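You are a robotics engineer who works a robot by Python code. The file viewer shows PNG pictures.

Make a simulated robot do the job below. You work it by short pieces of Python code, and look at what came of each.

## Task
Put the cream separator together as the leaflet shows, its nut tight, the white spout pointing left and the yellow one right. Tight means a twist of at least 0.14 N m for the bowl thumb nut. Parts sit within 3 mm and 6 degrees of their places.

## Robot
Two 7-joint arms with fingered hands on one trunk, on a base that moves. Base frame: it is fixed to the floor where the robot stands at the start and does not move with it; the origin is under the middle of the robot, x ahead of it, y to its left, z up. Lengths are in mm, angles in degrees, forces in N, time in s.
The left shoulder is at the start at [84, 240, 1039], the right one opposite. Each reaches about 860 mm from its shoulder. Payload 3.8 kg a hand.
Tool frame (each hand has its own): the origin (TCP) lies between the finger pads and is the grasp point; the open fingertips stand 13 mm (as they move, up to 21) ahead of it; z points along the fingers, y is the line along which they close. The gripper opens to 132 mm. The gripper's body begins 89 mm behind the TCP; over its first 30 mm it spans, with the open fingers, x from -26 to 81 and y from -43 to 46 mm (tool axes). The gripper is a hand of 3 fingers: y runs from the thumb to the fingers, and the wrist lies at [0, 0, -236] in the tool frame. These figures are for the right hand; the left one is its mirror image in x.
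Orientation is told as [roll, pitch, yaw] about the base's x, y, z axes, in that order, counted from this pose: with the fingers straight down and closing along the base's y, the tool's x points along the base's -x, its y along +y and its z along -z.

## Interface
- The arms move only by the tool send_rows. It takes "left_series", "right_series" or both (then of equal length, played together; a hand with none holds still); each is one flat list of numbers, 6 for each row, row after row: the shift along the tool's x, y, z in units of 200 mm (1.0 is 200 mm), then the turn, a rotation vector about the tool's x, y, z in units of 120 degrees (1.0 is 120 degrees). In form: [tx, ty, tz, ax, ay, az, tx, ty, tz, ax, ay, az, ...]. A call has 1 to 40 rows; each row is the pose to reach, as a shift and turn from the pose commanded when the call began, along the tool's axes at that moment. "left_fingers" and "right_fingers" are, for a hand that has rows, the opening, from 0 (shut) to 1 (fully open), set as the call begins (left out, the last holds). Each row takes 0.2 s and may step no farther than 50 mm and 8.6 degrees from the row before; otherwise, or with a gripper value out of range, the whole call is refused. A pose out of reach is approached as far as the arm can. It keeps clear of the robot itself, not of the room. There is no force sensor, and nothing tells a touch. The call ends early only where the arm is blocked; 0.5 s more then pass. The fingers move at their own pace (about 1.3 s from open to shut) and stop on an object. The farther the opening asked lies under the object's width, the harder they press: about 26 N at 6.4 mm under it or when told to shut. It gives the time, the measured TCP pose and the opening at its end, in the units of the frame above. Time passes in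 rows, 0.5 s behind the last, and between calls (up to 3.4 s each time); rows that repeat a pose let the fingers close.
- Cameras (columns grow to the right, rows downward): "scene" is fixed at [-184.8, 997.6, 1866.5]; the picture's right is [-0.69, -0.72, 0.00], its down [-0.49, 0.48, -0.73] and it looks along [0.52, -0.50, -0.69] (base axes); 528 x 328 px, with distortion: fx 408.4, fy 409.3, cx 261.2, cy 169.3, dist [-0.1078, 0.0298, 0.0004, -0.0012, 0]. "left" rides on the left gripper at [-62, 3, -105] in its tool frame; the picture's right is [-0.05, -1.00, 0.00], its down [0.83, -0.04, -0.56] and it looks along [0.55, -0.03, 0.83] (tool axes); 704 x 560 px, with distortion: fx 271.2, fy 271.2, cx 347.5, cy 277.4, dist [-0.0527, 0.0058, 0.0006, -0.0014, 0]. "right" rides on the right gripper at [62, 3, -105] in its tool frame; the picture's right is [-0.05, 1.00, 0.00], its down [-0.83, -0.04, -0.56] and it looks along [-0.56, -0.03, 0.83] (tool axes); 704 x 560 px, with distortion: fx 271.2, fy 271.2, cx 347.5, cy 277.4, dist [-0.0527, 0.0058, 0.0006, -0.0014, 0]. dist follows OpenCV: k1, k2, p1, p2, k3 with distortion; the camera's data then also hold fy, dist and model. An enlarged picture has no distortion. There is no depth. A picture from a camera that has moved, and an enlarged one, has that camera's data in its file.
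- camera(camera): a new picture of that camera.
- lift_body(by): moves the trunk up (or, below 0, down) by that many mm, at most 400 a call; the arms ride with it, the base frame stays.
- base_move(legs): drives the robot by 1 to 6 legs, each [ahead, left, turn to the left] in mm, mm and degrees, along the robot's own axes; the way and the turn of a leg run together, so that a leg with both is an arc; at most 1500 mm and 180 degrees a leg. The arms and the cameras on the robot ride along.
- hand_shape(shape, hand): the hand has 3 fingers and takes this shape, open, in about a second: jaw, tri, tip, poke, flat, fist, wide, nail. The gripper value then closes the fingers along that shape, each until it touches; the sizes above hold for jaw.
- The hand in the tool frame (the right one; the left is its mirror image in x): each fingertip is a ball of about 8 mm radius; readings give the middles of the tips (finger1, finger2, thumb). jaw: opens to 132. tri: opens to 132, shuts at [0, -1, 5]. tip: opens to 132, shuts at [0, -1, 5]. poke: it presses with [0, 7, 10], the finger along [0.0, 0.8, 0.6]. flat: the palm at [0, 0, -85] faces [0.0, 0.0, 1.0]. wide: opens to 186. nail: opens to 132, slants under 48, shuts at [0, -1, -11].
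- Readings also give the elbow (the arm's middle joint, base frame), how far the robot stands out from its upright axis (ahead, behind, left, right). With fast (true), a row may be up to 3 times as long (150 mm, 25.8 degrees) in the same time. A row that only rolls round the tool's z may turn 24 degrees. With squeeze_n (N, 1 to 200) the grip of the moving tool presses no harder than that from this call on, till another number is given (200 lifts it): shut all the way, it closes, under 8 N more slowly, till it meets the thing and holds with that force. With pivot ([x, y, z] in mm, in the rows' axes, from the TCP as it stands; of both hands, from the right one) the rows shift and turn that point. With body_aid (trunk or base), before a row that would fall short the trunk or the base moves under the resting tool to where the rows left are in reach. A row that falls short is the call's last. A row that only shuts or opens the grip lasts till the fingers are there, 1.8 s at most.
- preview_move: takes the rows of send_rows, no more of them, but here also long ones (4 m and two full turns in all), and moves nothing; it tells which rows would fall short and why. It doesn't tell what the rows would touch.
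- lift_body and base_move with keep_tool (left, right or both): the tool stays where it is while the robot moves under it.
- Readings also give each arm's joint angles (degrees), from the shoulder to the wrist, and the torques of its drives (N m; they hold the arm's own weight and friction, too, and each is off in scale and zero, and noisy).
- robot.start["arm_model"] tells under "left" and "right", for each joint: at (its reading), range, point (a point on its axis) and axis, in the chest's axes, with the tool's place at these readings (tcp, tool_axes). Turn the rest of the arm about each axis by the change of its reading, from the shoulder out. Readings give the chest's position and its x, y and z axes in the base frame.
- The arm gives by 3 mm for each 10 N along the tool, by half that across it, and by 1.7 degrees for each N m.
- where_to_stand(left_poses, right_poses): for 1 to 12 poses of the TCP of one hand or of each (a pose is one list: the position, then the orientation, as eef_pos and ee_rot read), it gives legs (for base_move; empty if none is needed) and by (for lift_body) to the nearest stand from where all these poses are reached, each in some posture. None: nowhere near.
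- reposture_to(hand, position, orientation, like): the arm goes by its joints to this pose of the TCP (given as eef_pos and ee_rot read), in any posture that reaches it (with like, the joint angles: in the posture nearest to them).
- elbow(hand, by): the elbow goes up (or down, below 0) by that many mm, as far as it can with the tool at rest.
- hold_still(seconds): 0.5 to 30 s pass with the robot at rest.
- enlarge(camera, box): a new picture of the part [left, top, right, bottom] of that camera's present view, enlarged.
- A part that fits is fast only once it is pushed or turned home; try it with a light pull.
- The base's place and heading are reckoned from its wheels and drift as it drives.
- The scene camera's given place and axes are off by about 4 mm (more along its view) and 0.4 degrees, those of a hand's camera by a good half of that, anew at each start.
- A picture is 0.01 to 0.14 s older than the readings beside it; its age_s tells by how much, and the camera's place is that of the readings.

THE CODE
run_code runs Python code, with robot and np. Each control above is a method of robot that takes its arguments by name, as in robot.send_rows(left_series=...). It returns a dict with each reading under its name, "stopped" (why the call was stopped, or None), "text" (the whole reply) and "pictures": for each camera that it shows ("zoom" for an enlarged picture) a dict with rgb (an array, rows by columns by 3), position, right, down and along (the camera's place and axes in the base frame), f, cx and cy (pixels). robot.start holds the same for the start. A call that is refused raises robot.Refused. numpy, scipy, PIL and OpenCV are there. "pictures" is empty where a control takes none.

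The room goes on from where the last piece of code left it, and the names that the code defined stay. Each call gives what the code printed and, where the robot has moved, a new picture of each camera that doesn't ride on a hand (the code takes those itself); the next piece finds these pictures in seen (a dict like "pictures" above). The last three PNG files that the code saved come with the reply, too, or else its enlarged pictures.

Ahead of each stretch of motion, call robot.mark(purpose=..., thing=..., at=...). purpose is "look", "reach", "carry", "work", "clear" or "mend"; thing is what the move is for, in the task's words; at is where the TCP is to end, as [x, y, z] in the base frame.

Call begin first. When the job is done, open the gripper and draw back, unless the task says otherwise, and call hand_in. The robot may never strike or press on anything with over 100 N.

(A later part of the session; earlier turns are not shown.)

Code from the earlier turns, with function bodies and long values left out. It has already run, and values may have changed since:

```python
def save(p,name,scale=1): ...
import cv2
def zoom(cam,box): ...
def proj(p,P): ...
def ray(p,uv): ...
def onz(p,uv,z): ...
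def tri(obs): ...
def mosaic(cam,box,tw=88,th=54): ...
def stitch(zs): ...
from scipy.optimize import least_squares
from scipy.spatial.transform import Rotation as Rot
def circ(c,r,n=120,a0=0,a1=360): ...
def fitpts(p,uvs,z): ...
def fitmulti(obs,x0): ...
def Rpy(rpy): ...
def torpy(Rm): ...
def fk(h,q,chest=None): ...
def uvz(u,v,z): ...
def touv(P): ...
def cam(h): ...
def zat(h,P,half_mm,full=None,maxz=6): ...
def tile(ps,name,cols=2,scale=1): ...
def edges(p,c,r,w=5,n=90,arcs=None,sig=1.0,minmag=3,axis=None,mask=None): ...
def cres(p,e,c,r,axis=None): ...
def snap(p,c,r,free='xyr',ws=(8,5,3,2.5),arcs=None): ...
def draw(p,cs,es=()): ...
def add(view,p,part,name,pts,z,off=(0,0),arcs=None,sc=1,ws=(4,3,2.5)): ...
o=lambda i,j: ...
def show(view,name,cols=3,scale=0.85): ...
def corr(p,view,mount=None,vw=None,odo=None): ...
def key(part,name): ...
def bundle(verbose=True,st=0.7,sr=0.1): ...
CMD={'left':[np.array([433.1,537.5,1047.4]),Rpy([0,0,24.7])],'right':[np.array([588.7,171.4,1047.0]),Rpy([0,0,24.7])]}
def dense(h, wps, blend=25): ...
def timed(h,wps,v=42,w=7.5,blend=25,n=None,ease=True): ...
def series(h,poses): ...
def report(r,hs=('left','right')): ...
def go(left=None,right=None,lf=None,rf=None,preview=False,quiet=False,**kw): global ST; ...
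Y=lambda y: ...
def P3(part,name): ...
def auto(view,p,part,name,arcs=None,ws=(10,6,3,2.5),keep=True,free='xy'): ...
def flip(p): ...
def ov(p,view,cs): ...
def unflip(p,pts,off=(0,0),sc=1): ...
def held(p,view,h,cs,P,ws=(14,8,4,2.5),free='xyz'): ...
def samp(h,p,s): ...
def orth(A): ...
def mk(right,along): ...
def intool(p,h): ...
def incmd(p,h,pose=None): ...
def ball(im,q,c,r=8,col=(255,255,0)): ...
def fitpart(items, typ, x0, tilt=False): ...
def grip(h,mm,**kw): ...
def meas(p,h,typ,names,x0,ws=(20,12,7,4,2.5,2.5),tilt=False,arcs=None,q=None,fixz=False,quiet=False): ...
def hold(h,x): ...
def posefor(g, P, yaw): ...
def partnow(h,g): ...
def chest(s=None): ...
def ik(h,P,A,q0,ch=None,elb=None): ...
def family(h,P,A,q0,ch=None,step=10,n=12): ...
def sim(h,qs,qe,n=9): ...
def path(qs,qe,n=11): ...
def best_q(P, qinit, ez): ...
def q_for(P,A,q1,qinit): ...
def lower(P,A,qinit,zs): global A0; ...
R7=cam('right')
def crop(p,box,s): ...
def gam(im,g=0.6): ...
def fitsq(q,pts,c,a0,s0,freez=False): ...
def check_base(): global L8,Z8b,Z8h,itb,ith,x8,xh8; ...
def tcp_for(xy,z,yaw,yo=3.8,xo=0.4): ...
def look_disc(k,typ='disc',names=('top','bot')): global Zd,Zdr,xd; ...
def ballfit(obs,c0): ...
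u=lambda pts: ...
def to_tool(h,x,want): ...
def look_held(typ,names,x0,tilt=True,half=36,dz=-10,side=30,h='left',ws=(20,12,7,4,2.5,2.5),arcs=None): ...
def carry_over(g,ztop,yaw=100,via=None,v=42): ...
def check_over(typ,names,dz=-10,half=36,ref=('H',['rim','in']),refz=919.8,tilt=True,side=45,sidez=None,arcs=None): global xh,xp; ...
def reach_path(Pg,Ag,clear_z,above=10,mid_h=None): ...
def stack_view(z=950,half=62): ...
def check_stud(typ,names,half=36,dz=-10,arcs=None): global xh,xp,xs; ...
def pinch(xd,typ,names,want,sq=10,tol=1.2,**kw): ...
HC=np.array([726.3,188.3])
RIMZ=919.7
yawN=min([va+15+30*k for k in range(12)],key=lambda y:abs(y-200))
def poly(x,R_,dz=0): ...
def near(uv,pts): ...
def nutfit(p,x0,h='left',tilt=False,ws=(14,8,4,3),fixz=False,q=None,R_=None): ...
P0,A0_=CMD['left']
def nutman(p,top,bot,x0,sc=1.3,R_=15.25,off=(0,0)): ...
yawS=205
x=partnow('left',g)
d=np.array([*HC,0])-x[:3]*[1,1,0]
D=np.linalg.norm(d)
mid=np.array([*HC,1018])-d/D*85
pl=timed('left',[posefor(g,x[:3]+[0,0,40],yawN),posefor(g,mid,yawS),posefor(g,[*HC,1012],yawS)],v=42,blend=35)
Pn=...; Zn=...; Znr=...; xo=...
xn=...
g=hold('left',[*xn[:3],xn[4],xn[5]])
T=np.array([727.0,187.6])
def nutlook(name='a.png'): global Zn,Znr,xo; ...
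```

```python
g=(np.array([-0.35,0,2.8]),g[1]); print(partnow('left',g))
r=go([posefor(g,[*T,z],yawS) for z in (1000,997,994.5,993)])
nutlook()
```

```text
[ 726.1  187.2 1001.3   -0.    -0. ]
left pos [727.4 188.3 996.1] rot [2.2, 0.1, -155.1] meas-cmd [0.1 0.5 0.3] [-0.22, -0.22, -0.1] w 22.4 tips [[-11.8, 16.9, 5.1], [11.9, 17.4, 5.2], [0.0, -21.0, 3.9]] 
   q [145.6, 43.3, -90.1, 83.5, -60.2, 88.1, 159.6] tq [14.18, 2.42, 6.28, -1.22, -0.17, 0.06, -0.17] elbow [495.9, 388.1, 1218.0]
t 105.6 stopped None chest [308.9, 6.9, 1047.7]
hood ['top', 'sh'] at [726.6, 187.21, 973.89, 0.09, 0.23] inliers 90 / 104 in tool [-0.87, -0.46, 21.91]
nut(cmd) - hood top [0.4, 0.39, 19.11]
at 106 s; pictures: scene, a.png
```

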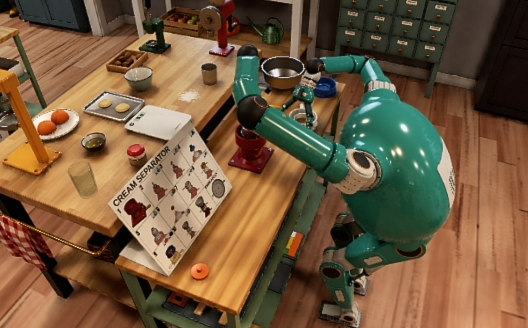

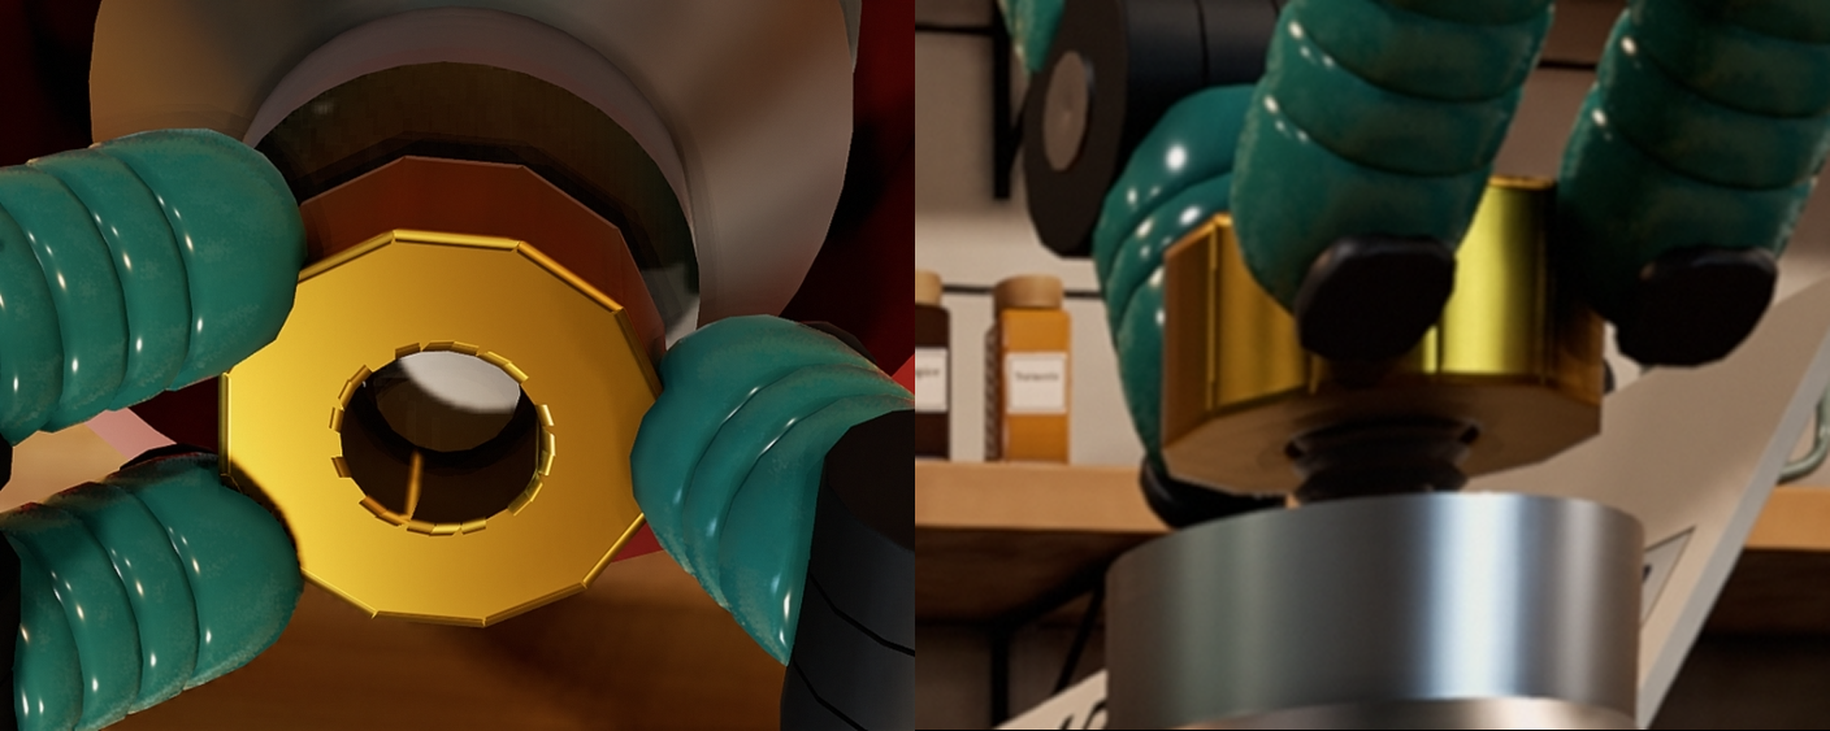

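```python
T=np.array([726.8,187.4])
r=go([posefor(g,[*T,z],yawS) for z in (991,989.3)])
nutlook()
```

```text
left pos [726.8 187.6 995. ] rot [2.2, 0.2, -155.1] meas-cmd [-0.3 -0.   2.9] [-0.18, -0.31, -0.1] w 22.8 tips [[-11.8, 16.9, 5.1], [12.3, 16.0, 3.4], [0.0, -21.0, 3.9]] 
   q [145.5, 43.2, -90.1, 83.6, -60.4, 87.9, 159.7] tq [11.52, 1.67, 4.43, 0.22, -0.21, -0.29, -0.1] elbow [492.3, 384.9, 1213.9]
t 106.1 stopped None chest [308.5, 6.9, 1047.8]
hood ['top', 'sh'] at [726.2, 187.13, 971.31, 0.26, 0.35] inliers 87 / 100 in tool [-1.01, -0.61, 20.78]
nut(cmd) - hood top [0.6, 0.27, 17.99]
at 106 s; pictures: scene, a.png
```

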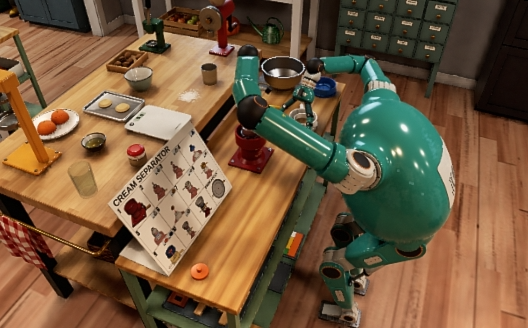

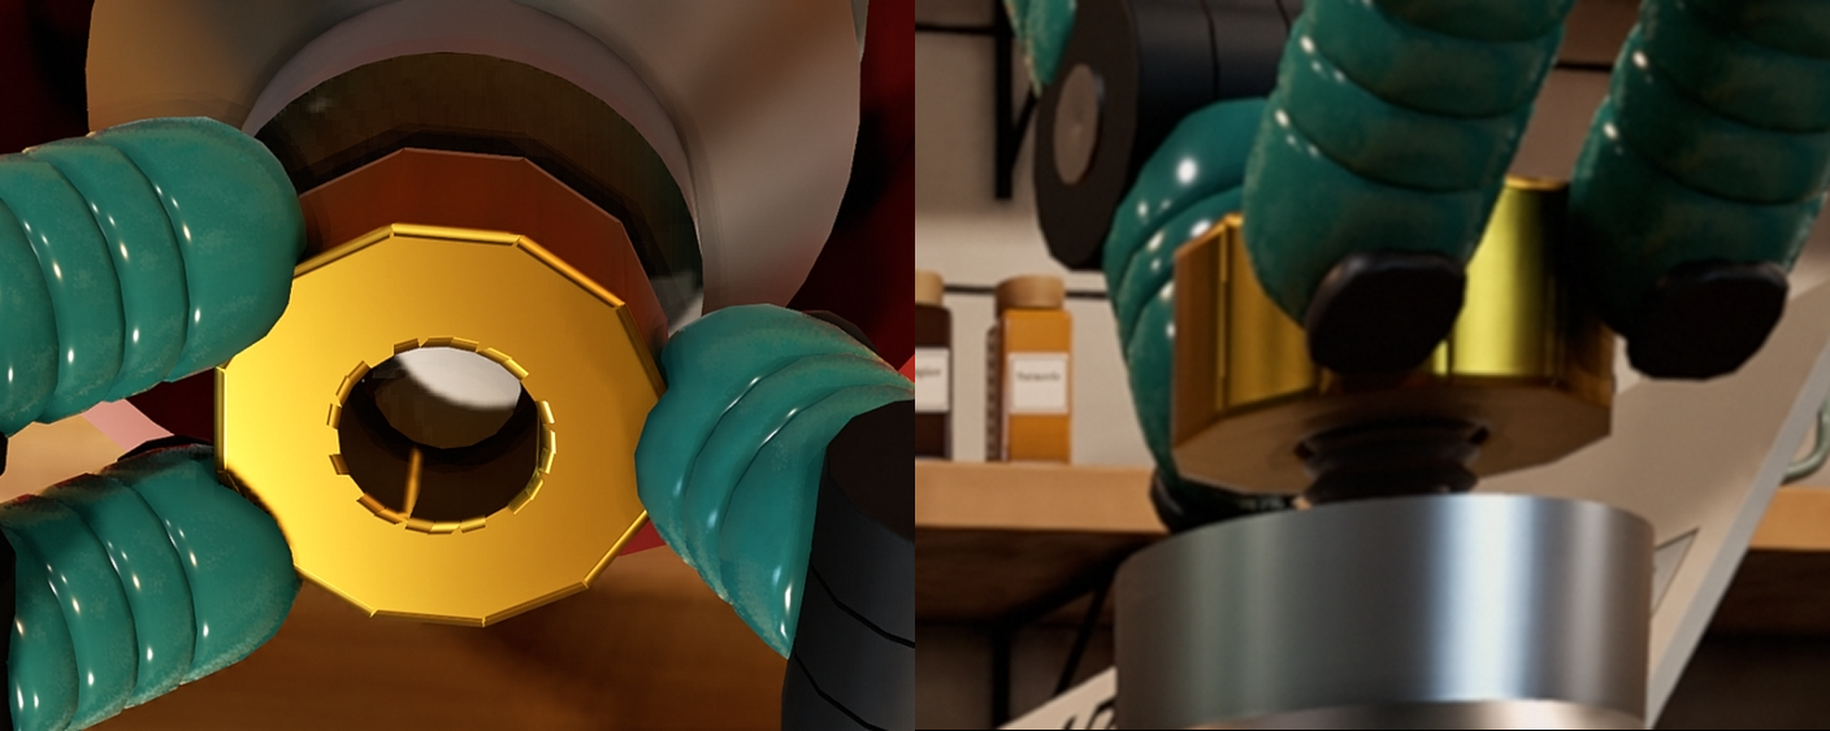

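```python
robot.mark(purpose='work',thing='bowl thumb nut',at=[float(T[0]),float(T[1]),989])
T=np.array([726.5,187.7]); P0,A0_=CMD['left']; z0=993.2
tv=Rot.from_matrix(A0_@Y(yawS).T).as_rotvec()
rows=[(np.array([*T,z0]),Y(0)@Y(0).T@Rot.from_euler('z',-7,degrees=True).as_matrix()@Rot.from_rotvec(tv*0.5).as_matrix()@Y(yawS)),(np.array([*T,z0]),Y(yawS-15))]
rows+=[(np.array([*T,z0-(yawS-y)/360*2]),Y(y)) for y in (172,150,128,106,90)]
def heights(tag=''):
    p=zat('right',[*HC,985],15,R7); return p
r=go(rows)
Zo=zat('left',[*HC,965],40); xo,im3,_=meas(Zo,'left','hood',['top','sh'],[*T,973],tilt=True)
Znr=heights(); tile([im3,flip(crop(Znr,(176,141,528,422),2))],'a.png',scale=1.3)
```

```text
left pos [724.8 188.5 995. ] rot [-0.1, 0.1, 90.2] meas-cmd [-1.7  0.8  2.4] [-0.1, -0.1, 0.2] w 22.8 tips [[-11.9, 16.2, 4.5], [12.3, 16.0, 3.4], [0.0, -21.0, 3.9]] 
   q [136.5, 40.9, -76.1, 82.8, -70.1, 98.1, 49.2] tq [12.74, 2.71, 5.35, 1.0, -0.03, 0.15, -0.19] elbow [511.5, 390.0, 1179.7]
t 107.9 stopped None chest [307.0, 7.9, 1049.5]
hood ['top', 'sh'] at [726.59, 187.34, 972.01, -0.07, -0.08] inliers 86 / 104 in tool [0.36, -0.09, 20.55]
at 108 s; pictures: scene, a.png
```

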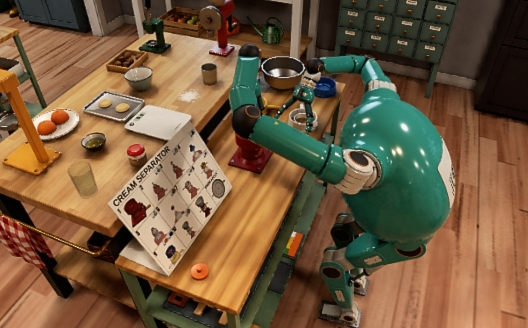

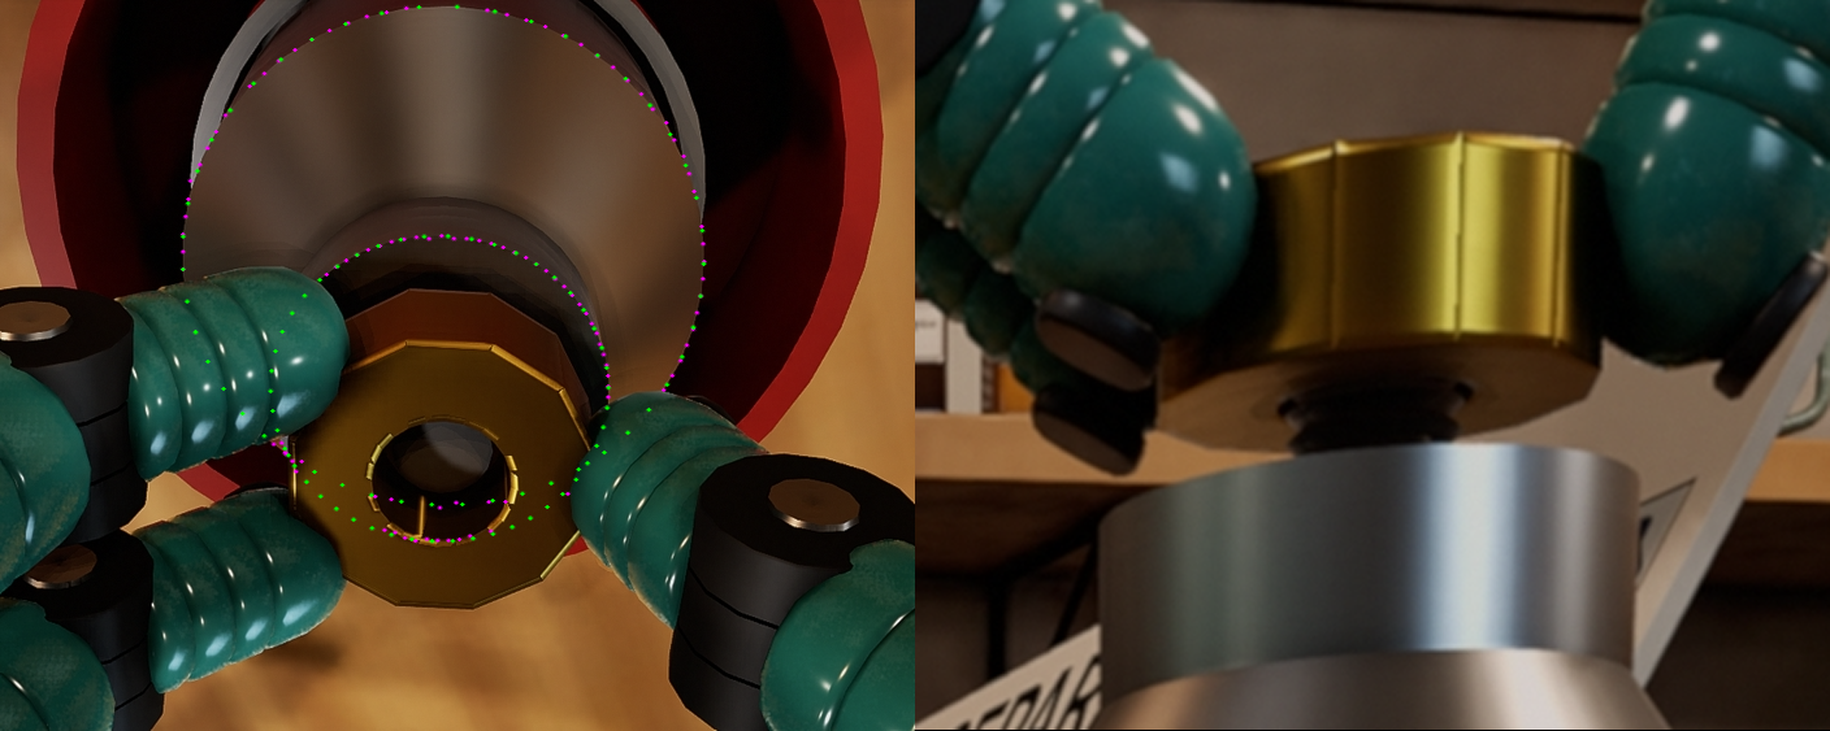

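```python
PITCH=2.0
def stroke(y0,y1,zs,step=23.5):
    n=int(np.ceil(abs(y1-y0)/step)); 
    return [(np.array([*T,zs-(y0-y)/360*PITCH]),Y(y)) for y in np.linspace(y0,y1,n+1)[1:]]
def nutview(name='a.png'):
    global xo,Znr,Zo
    Zo=zat('left',[*HC,965],40); xo,im3,_=meas(Zo,'left','hood',['top','sh'],[*T,973],tilt=True)
    Znr=heights(); tile([Zo,flip(crop(Znr,(176,141,528,422),2))],name,scale=1.3)
T=np.array([726.6,187.5])
r=go(stroke(90,-122,993.2))
nutview()
```

```text
left pos [725.7 187.  995.2] rot [0.2, -0.2, -121.9] meas-cmd [-0.9 -0.5  3.2] [-0.28, -0.06, 0.1] w 22.8 tips [[-11.9, 16.2, 4.5], [12.3, 16.0, 3.4], [0.0, -21.0, 3.9]] 
   q [132.5, 39.6, -68.8, 82.5, -74.6, 102.9, -161.5] tq [12.88, 1.76, 5.53, 1.43, 0.59, 0.06, -0.19] elbow [523.1, 391.3, 1154.3]
t 110.3 stopped None chest [308.2, 7.2, 1046.8]
hood ['top', 'sh'] at [725.99, 187.58, 972.76, 0.56, -0.24] inliers 93 / 103 in tool [-0.26, -0.56, 19.27]
at 110 s; pictures: scene, a.png
```

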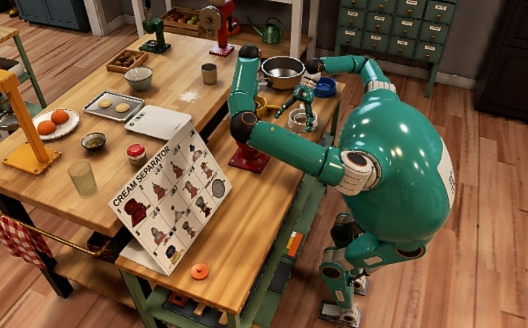

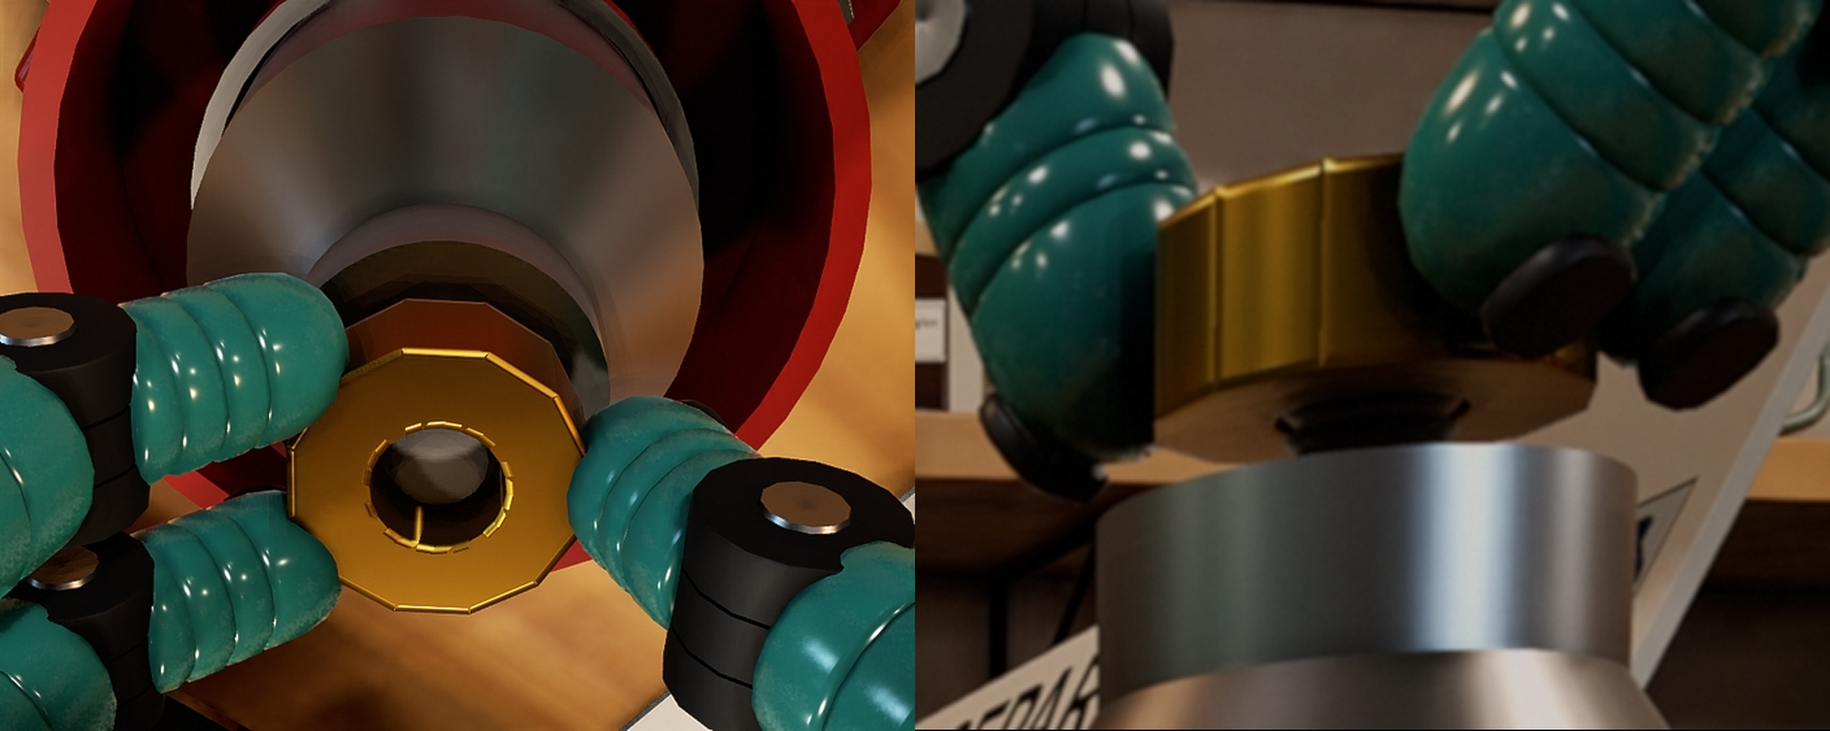

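```python
def rewind(y0,y1,z):
    n=int(np.ceil(abs(y1-y0)/23.7)); return [(np.array([*T,z]),Y(y0))]+[(np.array([*T,z]),Y(y)) for y in np.linspace(y0,y1,n+1)[1:]]
robot.mark(purpose='work',thing='bowl thumb nut',at=[float(T[0]),float(T[1]),992])
r=go(rewind(-122,208,993.8),lf=38)
Zo=zat('left',[*HC,965],40); xo,im3,_=meas(Zo,'left','hood',['top','sh'],[*T,974],tilt=True); Zq=heights()
t=CMD['left'][1].T@(xo[:3]-CMD['left'][0])
if np.hypot(t[0],t[1])<2 and abs(t[2]-19.8)<1.6:
    grip('left',0,squeeze_n=10,quiet=True)
    r=go(stroke(208,-122,993.3)); nutview()
else: tile([im3,flip(Zq)],'a.png')
```

```text
left pos [725.6 187.4 995.7] rot [-0.2, 0.1, -151.9] meas-cmd [-1.  -0.1  1.9] [0.22, 0.01, 0.1] w 37.0 tips [[-11.6, 27.6, 5.2], [11.8, 27.2, 6.0], [0.1, -27.8, 4.9]] 
   q [158.3, 39.5, -110.6, 82.4, -46.3, 79.1, 155.2] tq [13.89, 2.87, 4.87, -2.23, -0.01, 0.11, -0.14] elbow [477.2, 348.3, 1269.0]
t 113.7 stopped None chest [308.0, 6.3, 1047.6]
hood ['top', 'sh'] at [726.52, 187.87, 974.02, -0.19, 0.0] inliers 119 / 139 in tool [0.1, -0.36, 19.78]
left pos [726.3 186.9 991.1] rot [0.0, 0.0, -122.0] meas-cmd [-0.3 -0.6 -0.4] [0.0, 0.0, 0.0] w 21.7 tips [[-12.1, 17.3, 5.3], [12.4, 16.7, 6.1], [0.0, -20.6, 4.1]] 
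   q [131.2, 39.1, -67.6, 82.5, -75.8, 103.6, -161.4] tq [13.69, 1.98, 6.06, 1.13, 0.36, 0.25, -0.19] elbow [522.0, 392.2, 1150.6]
t 118.5 stopped None chest [308.8, 7.3, 1047.5]
hood ['top', 'sh'] at [726.02, 187.66, 974.24, 0.06, 0.03] inliers 91 / 105 in tool [-0.17, -0.57, 17.23]
at 118 s; pictures: scene, a.png
```

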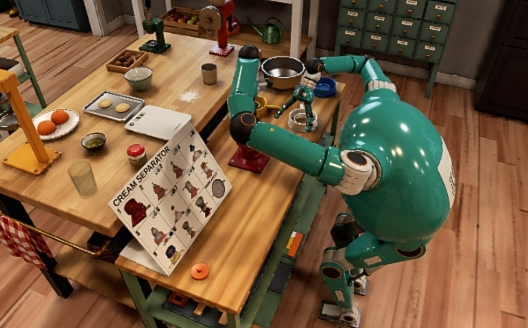

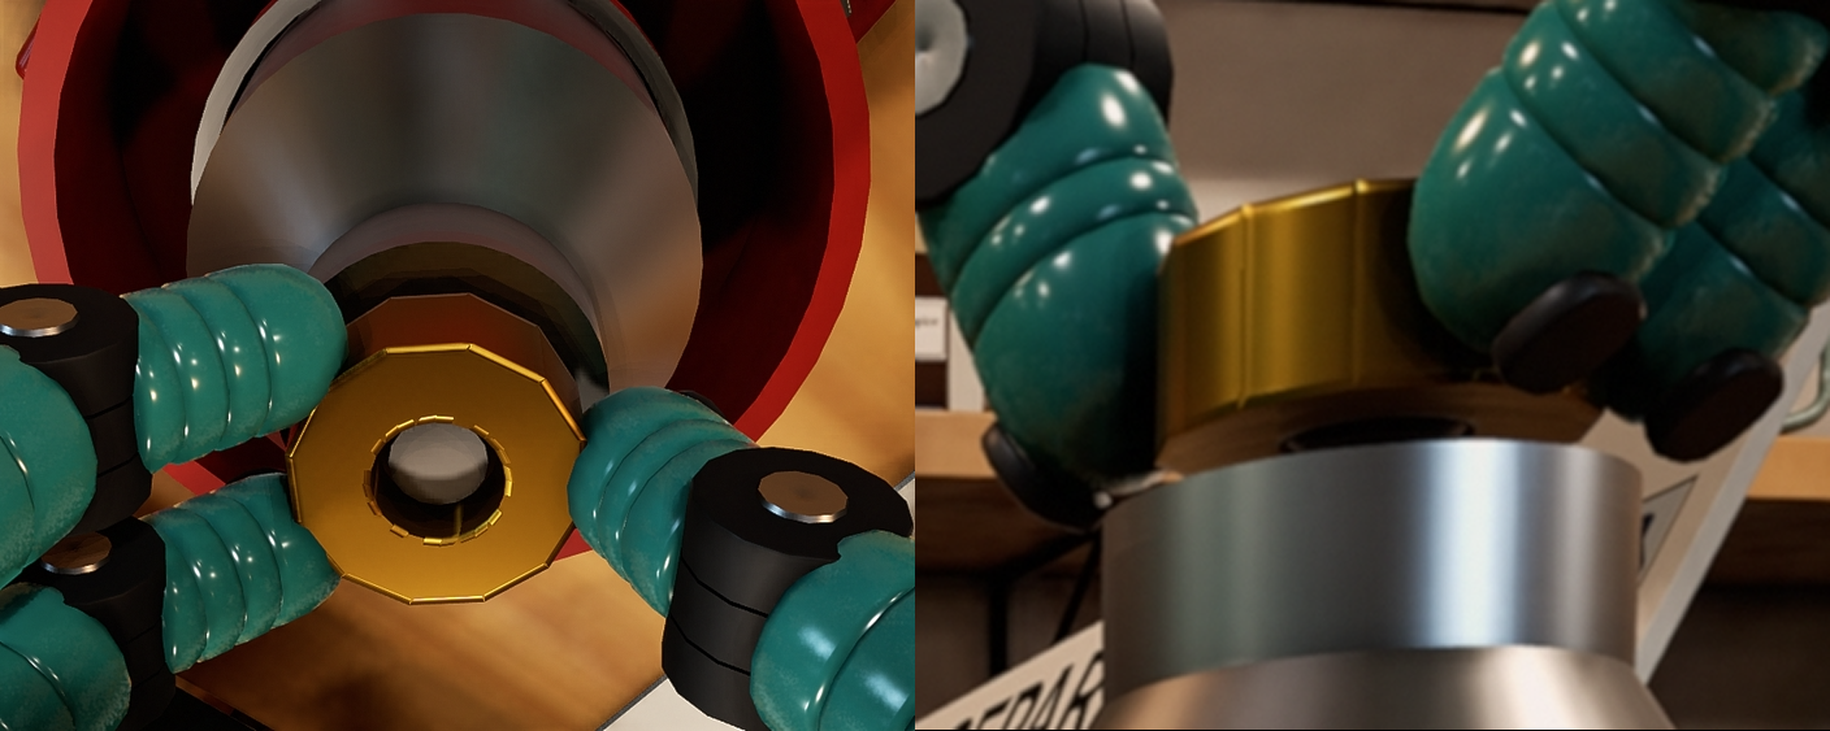

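```python
r=go(rewind(-122,208,992.3),lf=38,quiet=True)
Zo=zat('left',[*HC,965],40); xo,im3,_=meas(Zo,'left','hood',['top','sh'],[*T,974],tilt=True); Zq=heights()
t=CMD['left'][1].T@(xo[:3]-CMD['left'][0])
if np.hypot(t[0],t[1])<2 and abs(t[2]-18.2)<1.6:
    grip('left',0,squeeze_n=10,quiet=True)
    r=go(stroke(208,-122,991.8)); nutview()
else: tile([im3,flip(Zq)],'a.png')
```

```text
hood ['top', 'sh'] at [727.6, 187.58, 975.21, -0.2, -0.11] inliers 116 / 138 in tool [0.92, 0.4, 17.09]
left pos [727.4 187.  990. ] rot [-0.1, -0.1, -122.0] meas-cmd [ 0.8 -0.5  0. ] [-0.03, 0.14, -0.0] w 22.7 tips [[-11.6, 18.0, 4.8], [11.7, 18.6, 5.5], [0.0, -19.9, 4.2]] 
   q [130.0, 38.6, -66.5, 82.8, -76.9, 104.2, -160.9] tq [15.27, 2.36, 7.08, 0.27, -0.06, -0.35, -0.17] elbow [524.0, 389.8, 1148.9]
t 127.7 stopped None chest [307.8, 7.4, 1049.5]
hood ['top', 'sh'] at [727.48, 187.58, 973.47, -2.21, 2.3] inliers 49 / 67 in tool [0.53, 0.71, 16.5]
at 128 s; pictures: scene, a.png
```

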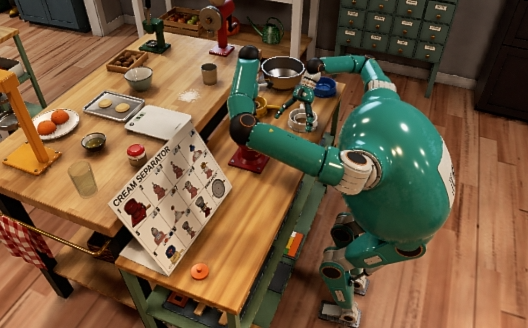

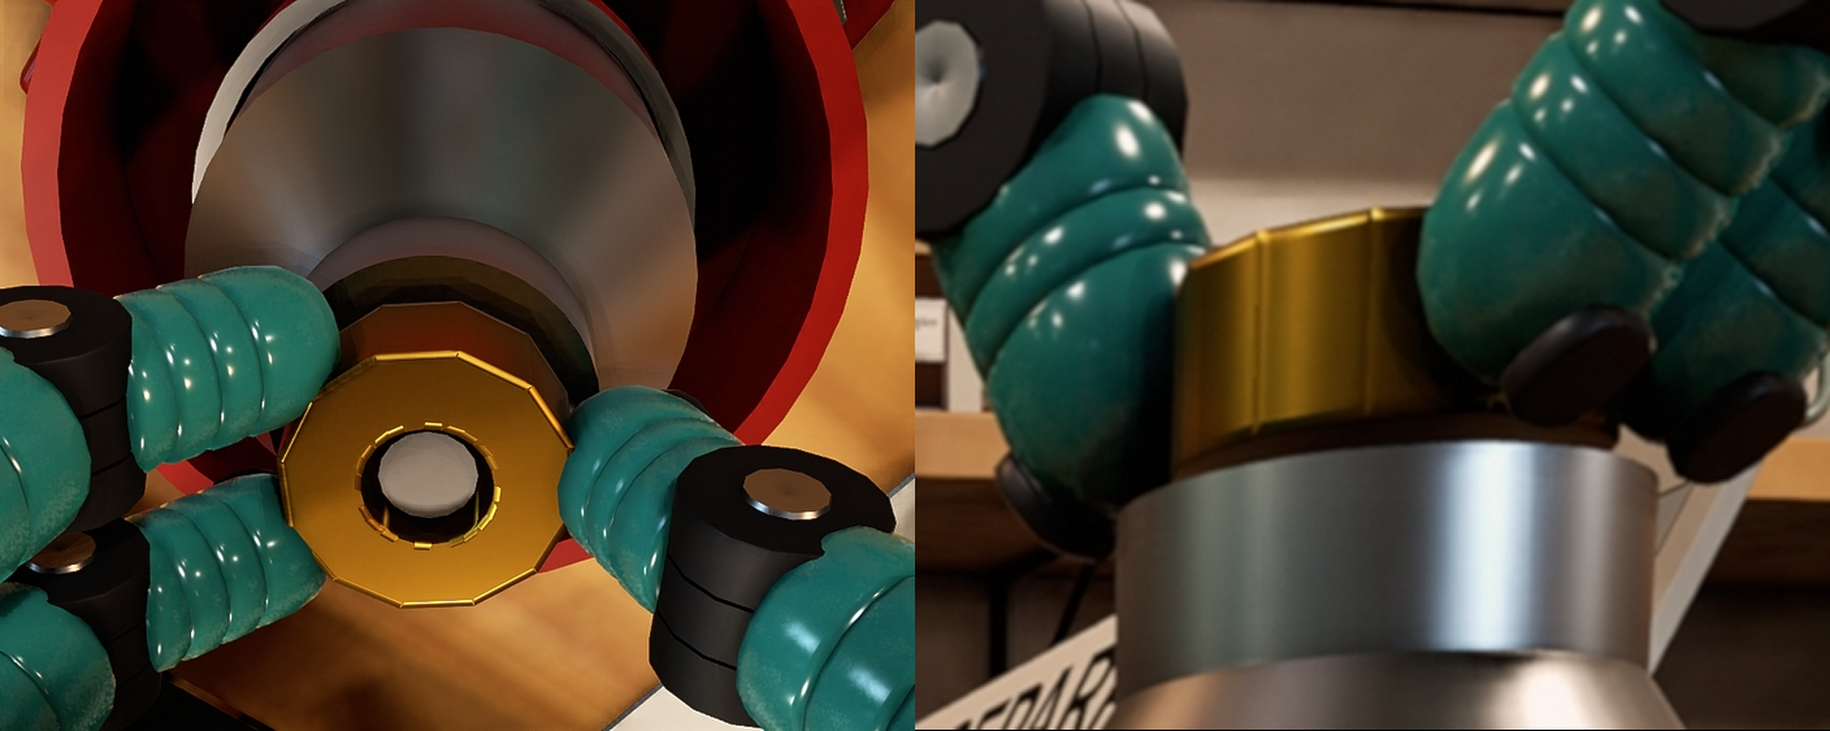

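```python
r=go(rewind(-122,210,991.6),lf=38,quiet=True)
Zo=zat('left',[*HC,965],40); xo,im3,_=meas(Zo,'left','hood',['top','sh'],[*T,974],tilt=True); Zq=heights(); tile([Zo,flip(crop(Zq,(176,141,528,422),2))],'b.png',scale=1.3)
t=CMD['left'][1].T@(xo[:3]-CMD['left'][0])
if np.hypot(t[0],t[1])<2 and abs(t[2]-17.3)<1.6:
    grip('left',0,squeeze_n=10,quiet=True)
    r=go(stroke(210,-122,991.2)); nutview()
```

```text
hood ['top', 'sh'] at [726.48, 187.94, 974.38, -0.08, -0.15] inliers 113 / 124 in tool [0.12, -0.44, 17.22]
left pos [726.7 188.  988.5] rot [0.2, 0.1, -122.2] meas-cmd [ 0.1  0.5 -0.9] [-0.02, -0.22, -0.2] w 24.1 tips [[-11.8, 16.6, 4.9], [11.5, 17.4, 4.7], [-0.4, -21.2, 4.6]] 
   q [131.9, 39.5, -68.0, 83.0, -75.5, 103.2, -161.3] tq [14.03, 3.24, 6.1, 0.05, -0.26, 0.11, -0.2] elbow [522.6, 395.6, 1148.8]
t 136.1 stopped None chest [310.0, 7.7, 1044.3]
hood ['top', 'sh'] at [726.69, 188.07, 972.46, -5.65, 3.84] inliers 41 / 66 in tool [0.53, -0.23, 16.89]
at 136 s; pictures: scene, b.png, a.png
```

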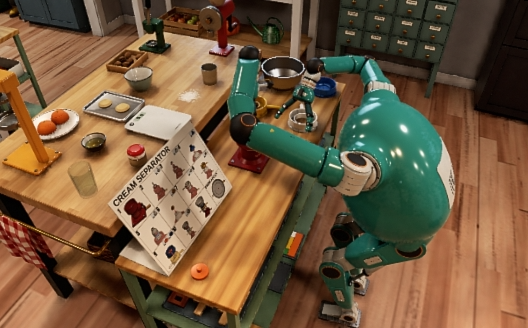

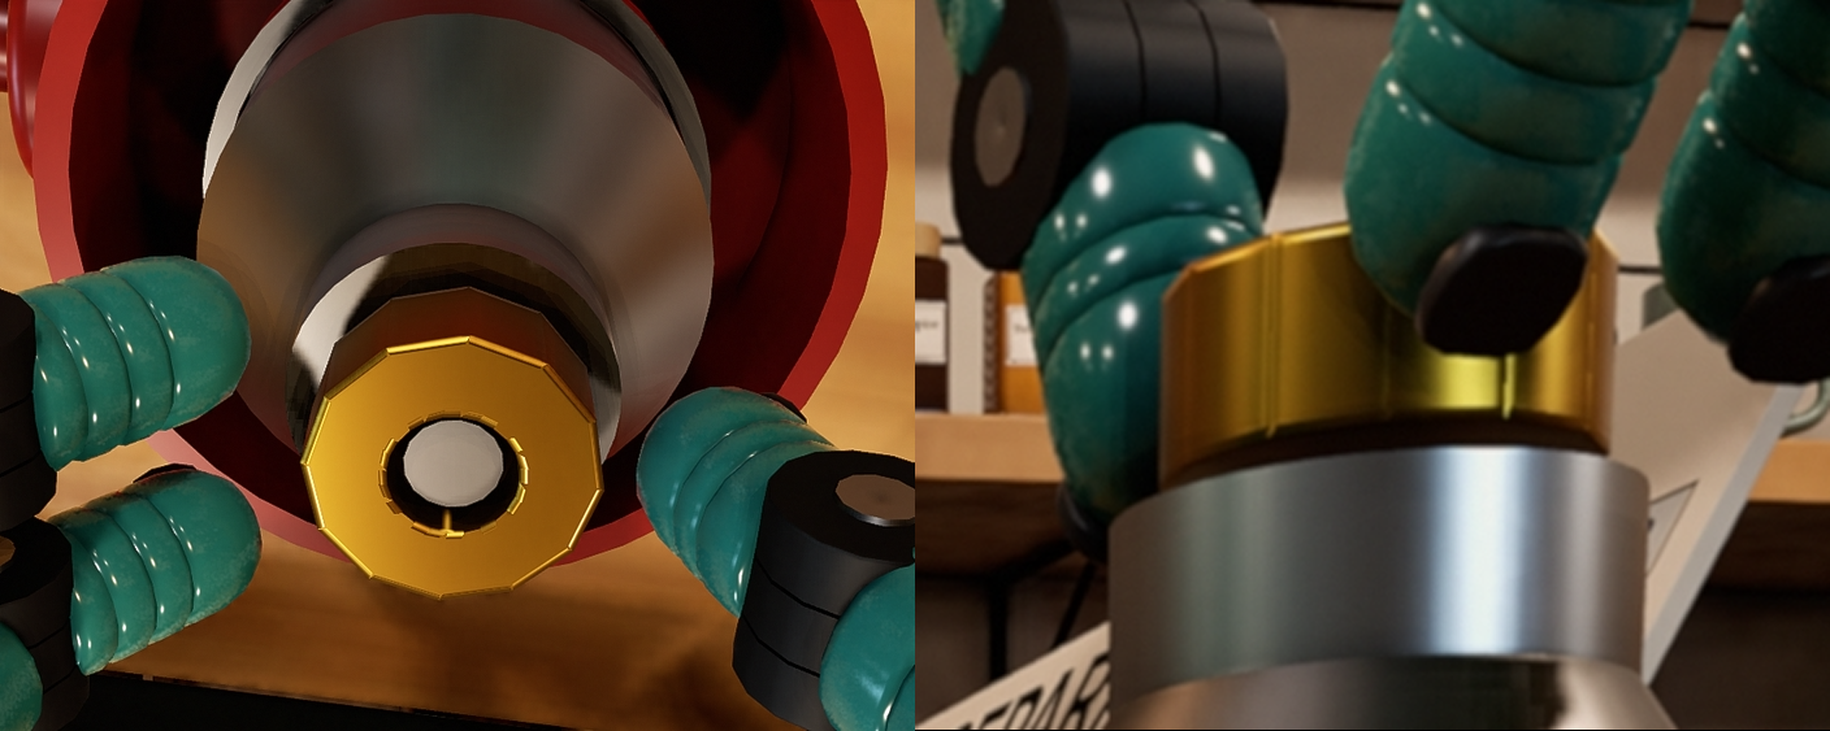

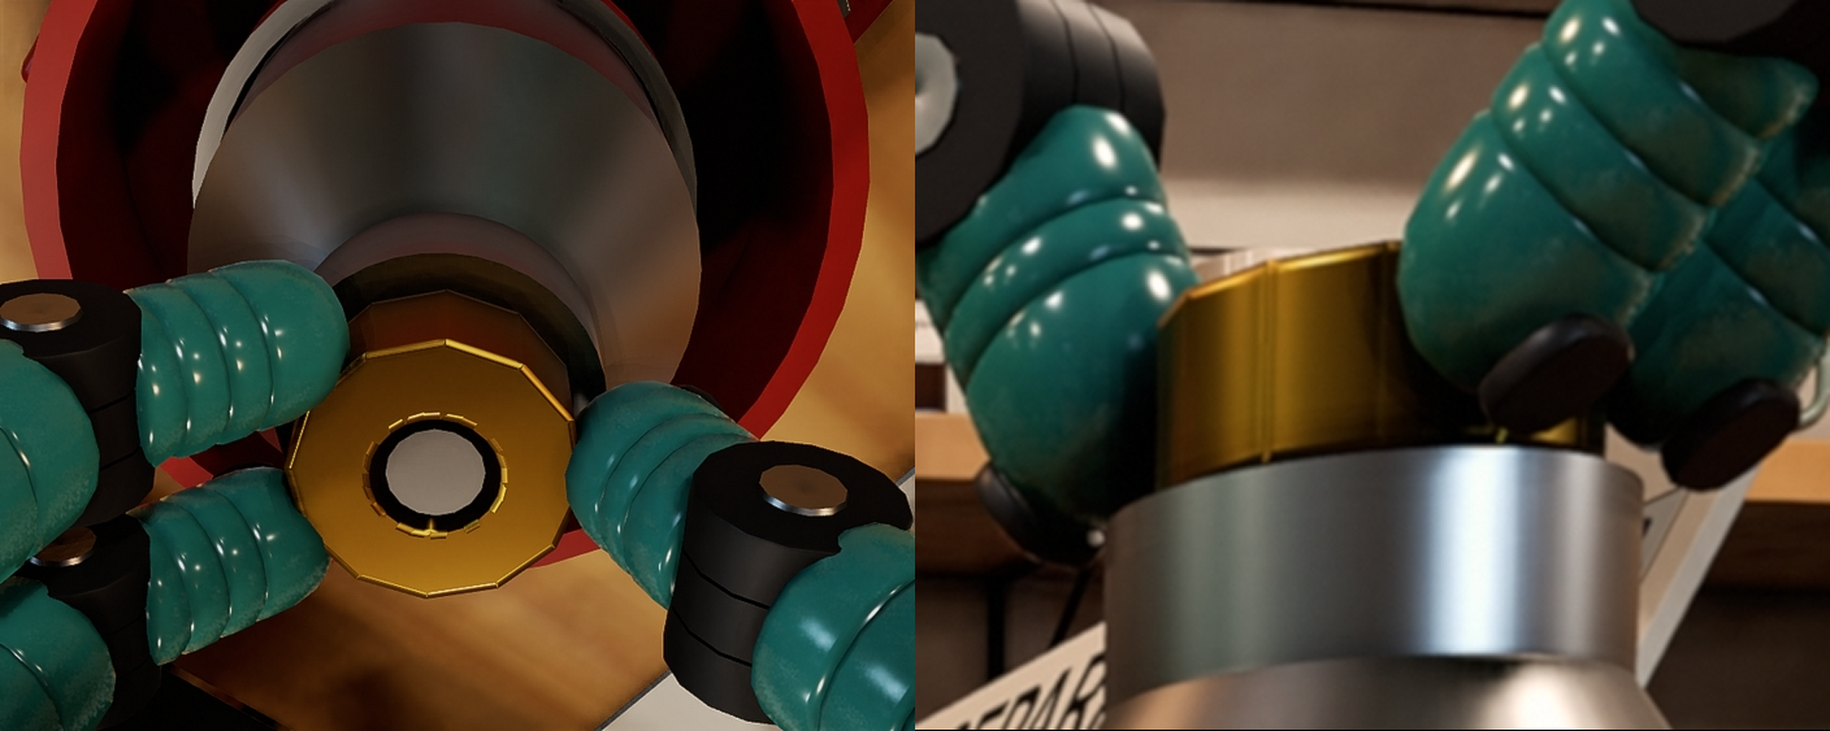

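```python
r=go(rewind(-122,133,989.7),lf=38,quiet=True)
Zo=zat('left',[*HC,965],40); xo,im3,_=meas(Zo,'left','hood',['top','sh'],[*T,974],tilt=True)
t=CMD['left'][1].T@(xo[:3]-CMD['left'][0]); print(robot.camera(camera='left').keys())
if np.hypot(t[0],t[1])<2 and abs(t[2]-15.5)<1.6:
    r=grip('left',0,squeeze_n=13); y=133; z=989.4
    for dy in (70,20,15,12,12,12):
        rows=stroke(y,y-dy,z); z=rows[-1][0][2]; y-=dy
        r=go(rows,quiet=True); tq=r['left_joint torques'][6]
        print('yaw',y,'meas',r['left_ee_rot'],'tq7',tq,'w',r['left_gripper_width'],r['left_fingertips'])
        if tq<-0.27: break
    nutview()
```

```text
hood ['top', 'sh'] at [726.29, 188.42, 974.86, 0.04, 0.05] inliers 115 / 128 in tool [-0.88, -0.39, 14.84]
dict_keys(['stopped', 'text', 'taken', 'pictures'])
left pos [726.8 187.  989.8] rot [0.1, 0.2, 133.0] meas-cmd [ 0.2 -0.5  0.1] [-0.21, -0.06, -0.0] w 21.1 tips [[-12.1, 17.1, 4.4], [12.0, 16.5, 5.2], [0.3, -22.2, 4.5]] 
   q [148.3, 41.7, -95.1, 83.0, -57.9, 86.5, 86.7] tq [14.37, 2.9, 5.92, -1.29, -0.06, 0.03, -0.15] elbow [493.6, 375.0, 1227.0]
t 141.3 stopped None chest [309.3, 6.1, 1046.8]
yaw 63 meas [0.5, 0.1, 63.0] tq7 -0.19 w 21.3 [[-12.1, 17.1, 4.4], [12.0, 16.5, 5.2], [0.8, -21.3, 4.2]]
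yaw 43 meas [0.2, 0.0, 43.1] tq7 -0.24 w 21.4 [[-12.1, 17.1, 4.4], [12.0, 16.5, 5.2], [0.8, -21.3, 4.2]]
yaw 28 meas [0.0, 0.0, 28.2] tq7 -0.22 w 21.4 [[-12.1, 17.1, 4.4], [12.0, 16.5, 5.2], [0.8, -21.3, 4.2]]
yaw 16 meas [0.3, -0.1, 15.9] tq7 -0.2 w 21.4 [[-12.1, 17.1, 4.4], [11.4, 14.8, 4.4], [0.8, -21.3, 4.2]]
yaw 4 meas [0.2, -0.2, 4.1] tq7 -0.27 w 21.4 [[-12.1, 17.1, 4.4], [11.4, 14.8, 4.4], [0.8, -21.3, 4.2]]
yaw -8 meas [0.5, 0.2, -7.8] tq7 -0.24 w 21.4 [[-12.1, 17.1, 4.4], [11.4, 14.8, 4.4], [0.8, -21.3, 4.2]]
hood ['top', 'sh'] at [727.0, 186.68, 974.51, 0.11, 0.1] inliers 79 / 89 in tool [-0.51, -0.76, 14.1]
at 145 s; pictures: scene, a.png
```

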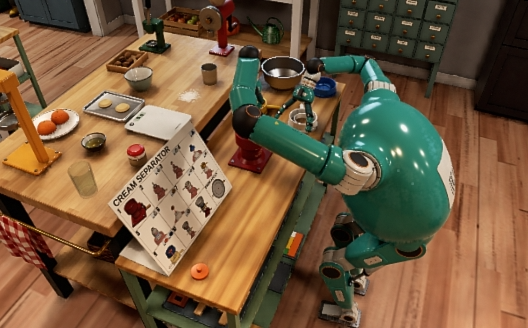

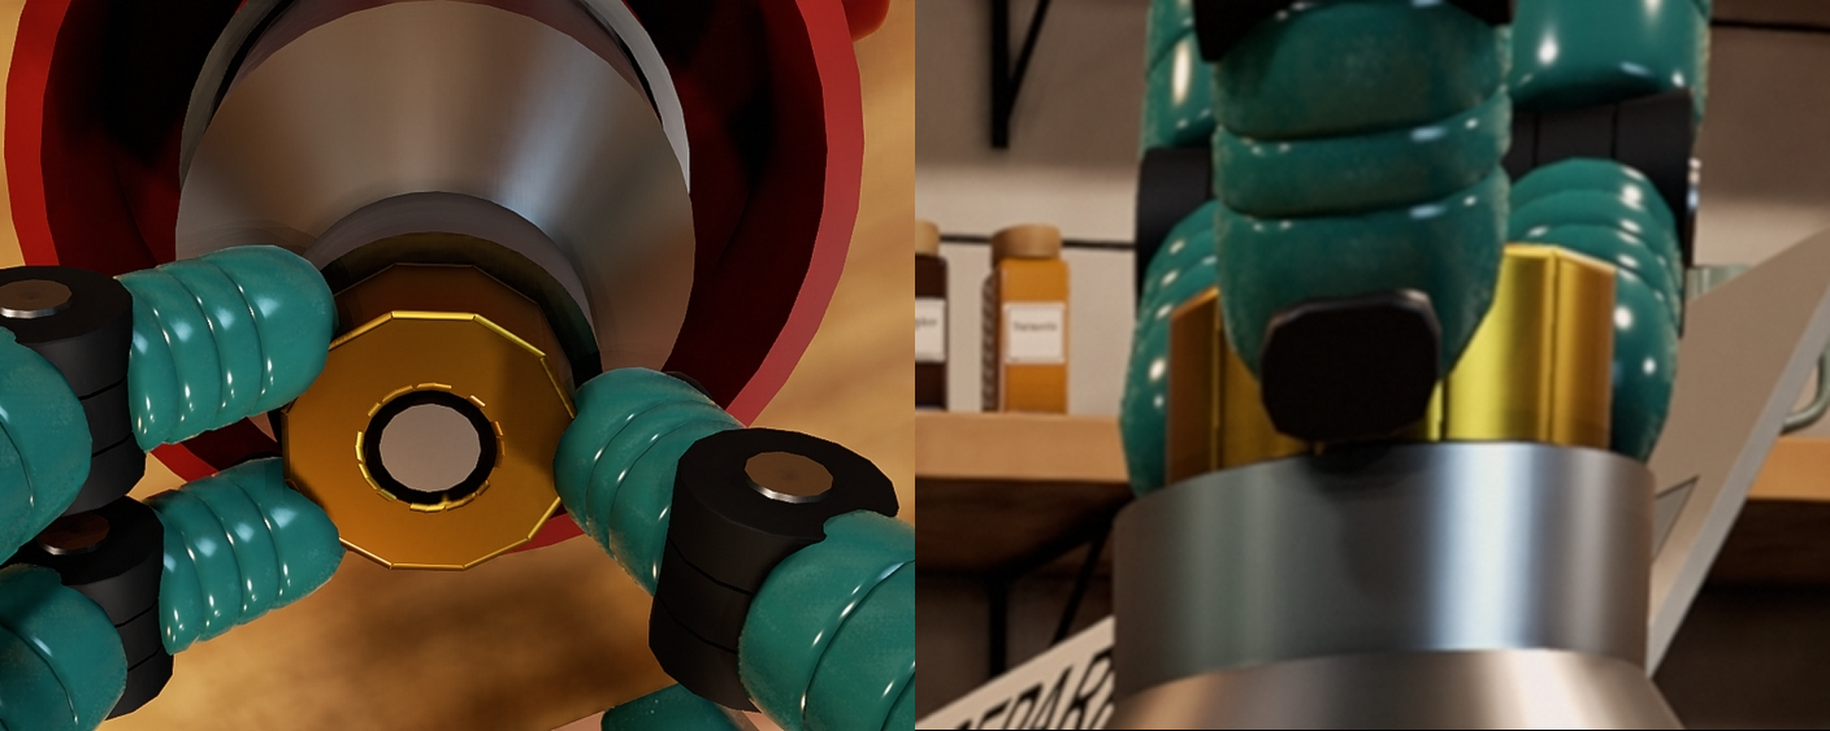

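```python
def nutangle():
    Pn=CMD['left'][0]+CMD['left'][1]@np.array([0,0,2.5]); p=zat('left',Pn,22)
    q=dict(p); q['rgb']=cv2.GaussianBlur(p['rgb'],(0,0),2.0)
    best=None
    import io,contextlib
    for a0 in (0,10,20):
        with contextlib.redirect_stdout(io.StringIO()) as so: x,im=nutfit(q,[*Pn,y+15+a0],R_=15.0)
        n=int(so.getvalue().split('inl')[1].split('/')[0])
        if best is None or n>best[0]: best=(n,x,im)
    return round(((best[1][3]-y)%30)-15,1),best[0],best[2]
print('lag',nutangle()[:2])
for dy in (12,12,12,12,12):
    rows=stroke(y,y-dy,z); z=rows[-1][0][2]; y-=dy
    r=go(rows,quiet=True); tq=r['left_joint torques'][6]; lag,n,im=nutangle()
    print('yaw',y,'meas',r['left_ee_rot'],'tq7',tq,'lag',lag,n,r['left_fingertips'])
    if tq<-0.40: break
nutview()
```

```text
lag (np.float64(1.1), 34)
yaw -20 meas [0.1, 0.2, -19.7] tq7 -0.31 lag 5.0 31 [[-12.1, 17.1, 4.4], [11.4, 14.8, 4.4], [0.8, -21.3, 4.2]]
yaw -32 meas [0.0, -0.1, -31.7] tq7 -0.34 lag -12.9 32 [[-12.2, 18.3, 4.5], [10.9, 12.4, 4.2], [0.8, -21.3, 4.2]]
yaw -44 meas [0.1, 0.1, -43.4] tq7 -0.4 lag -5.8 12 [[-11.9, 19.0, 5.1], [12.1, 11.2, 4.6], [0.8, -21.3, 4.2]]
Traceback (most recent call last):
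  File "code91", line 14, in <module>
    r=go(rows,quiet=True); tq=r['left_joint torques'][6]; lag,n,im=nutangle()
                                                                   ~~~~~~~~^^
  File "code91", line 7, in nutangle
    with contextlib.redirect_stdout(io.StringIO()) as so: x,im=nutfit(q,[*Pn,y+15+a0],R_=15.0)
                                                               ~~~~~~^^^^^^^^^^^^^^^^^^^^^^^^^
  File "code77", line 18, in nutfit
    s=least_squares(f,x[idx],loss='cauchy',f_scale=max(.7,w/6)); x[idx]=s.x
  File "code77", line 17, in f
    xx=x.copy(); xx[idx]=y; P,n=pts(xx); return ((E-P[I])*n[I]).sum(1)
                                                  ~^~~~~
ValueError: operands could not be broadcast together with shapes (0,) (0,2)
at 148 s; pictures: scene, 514_zoom.png, 517_zoom.png, 520_zoom.png
```

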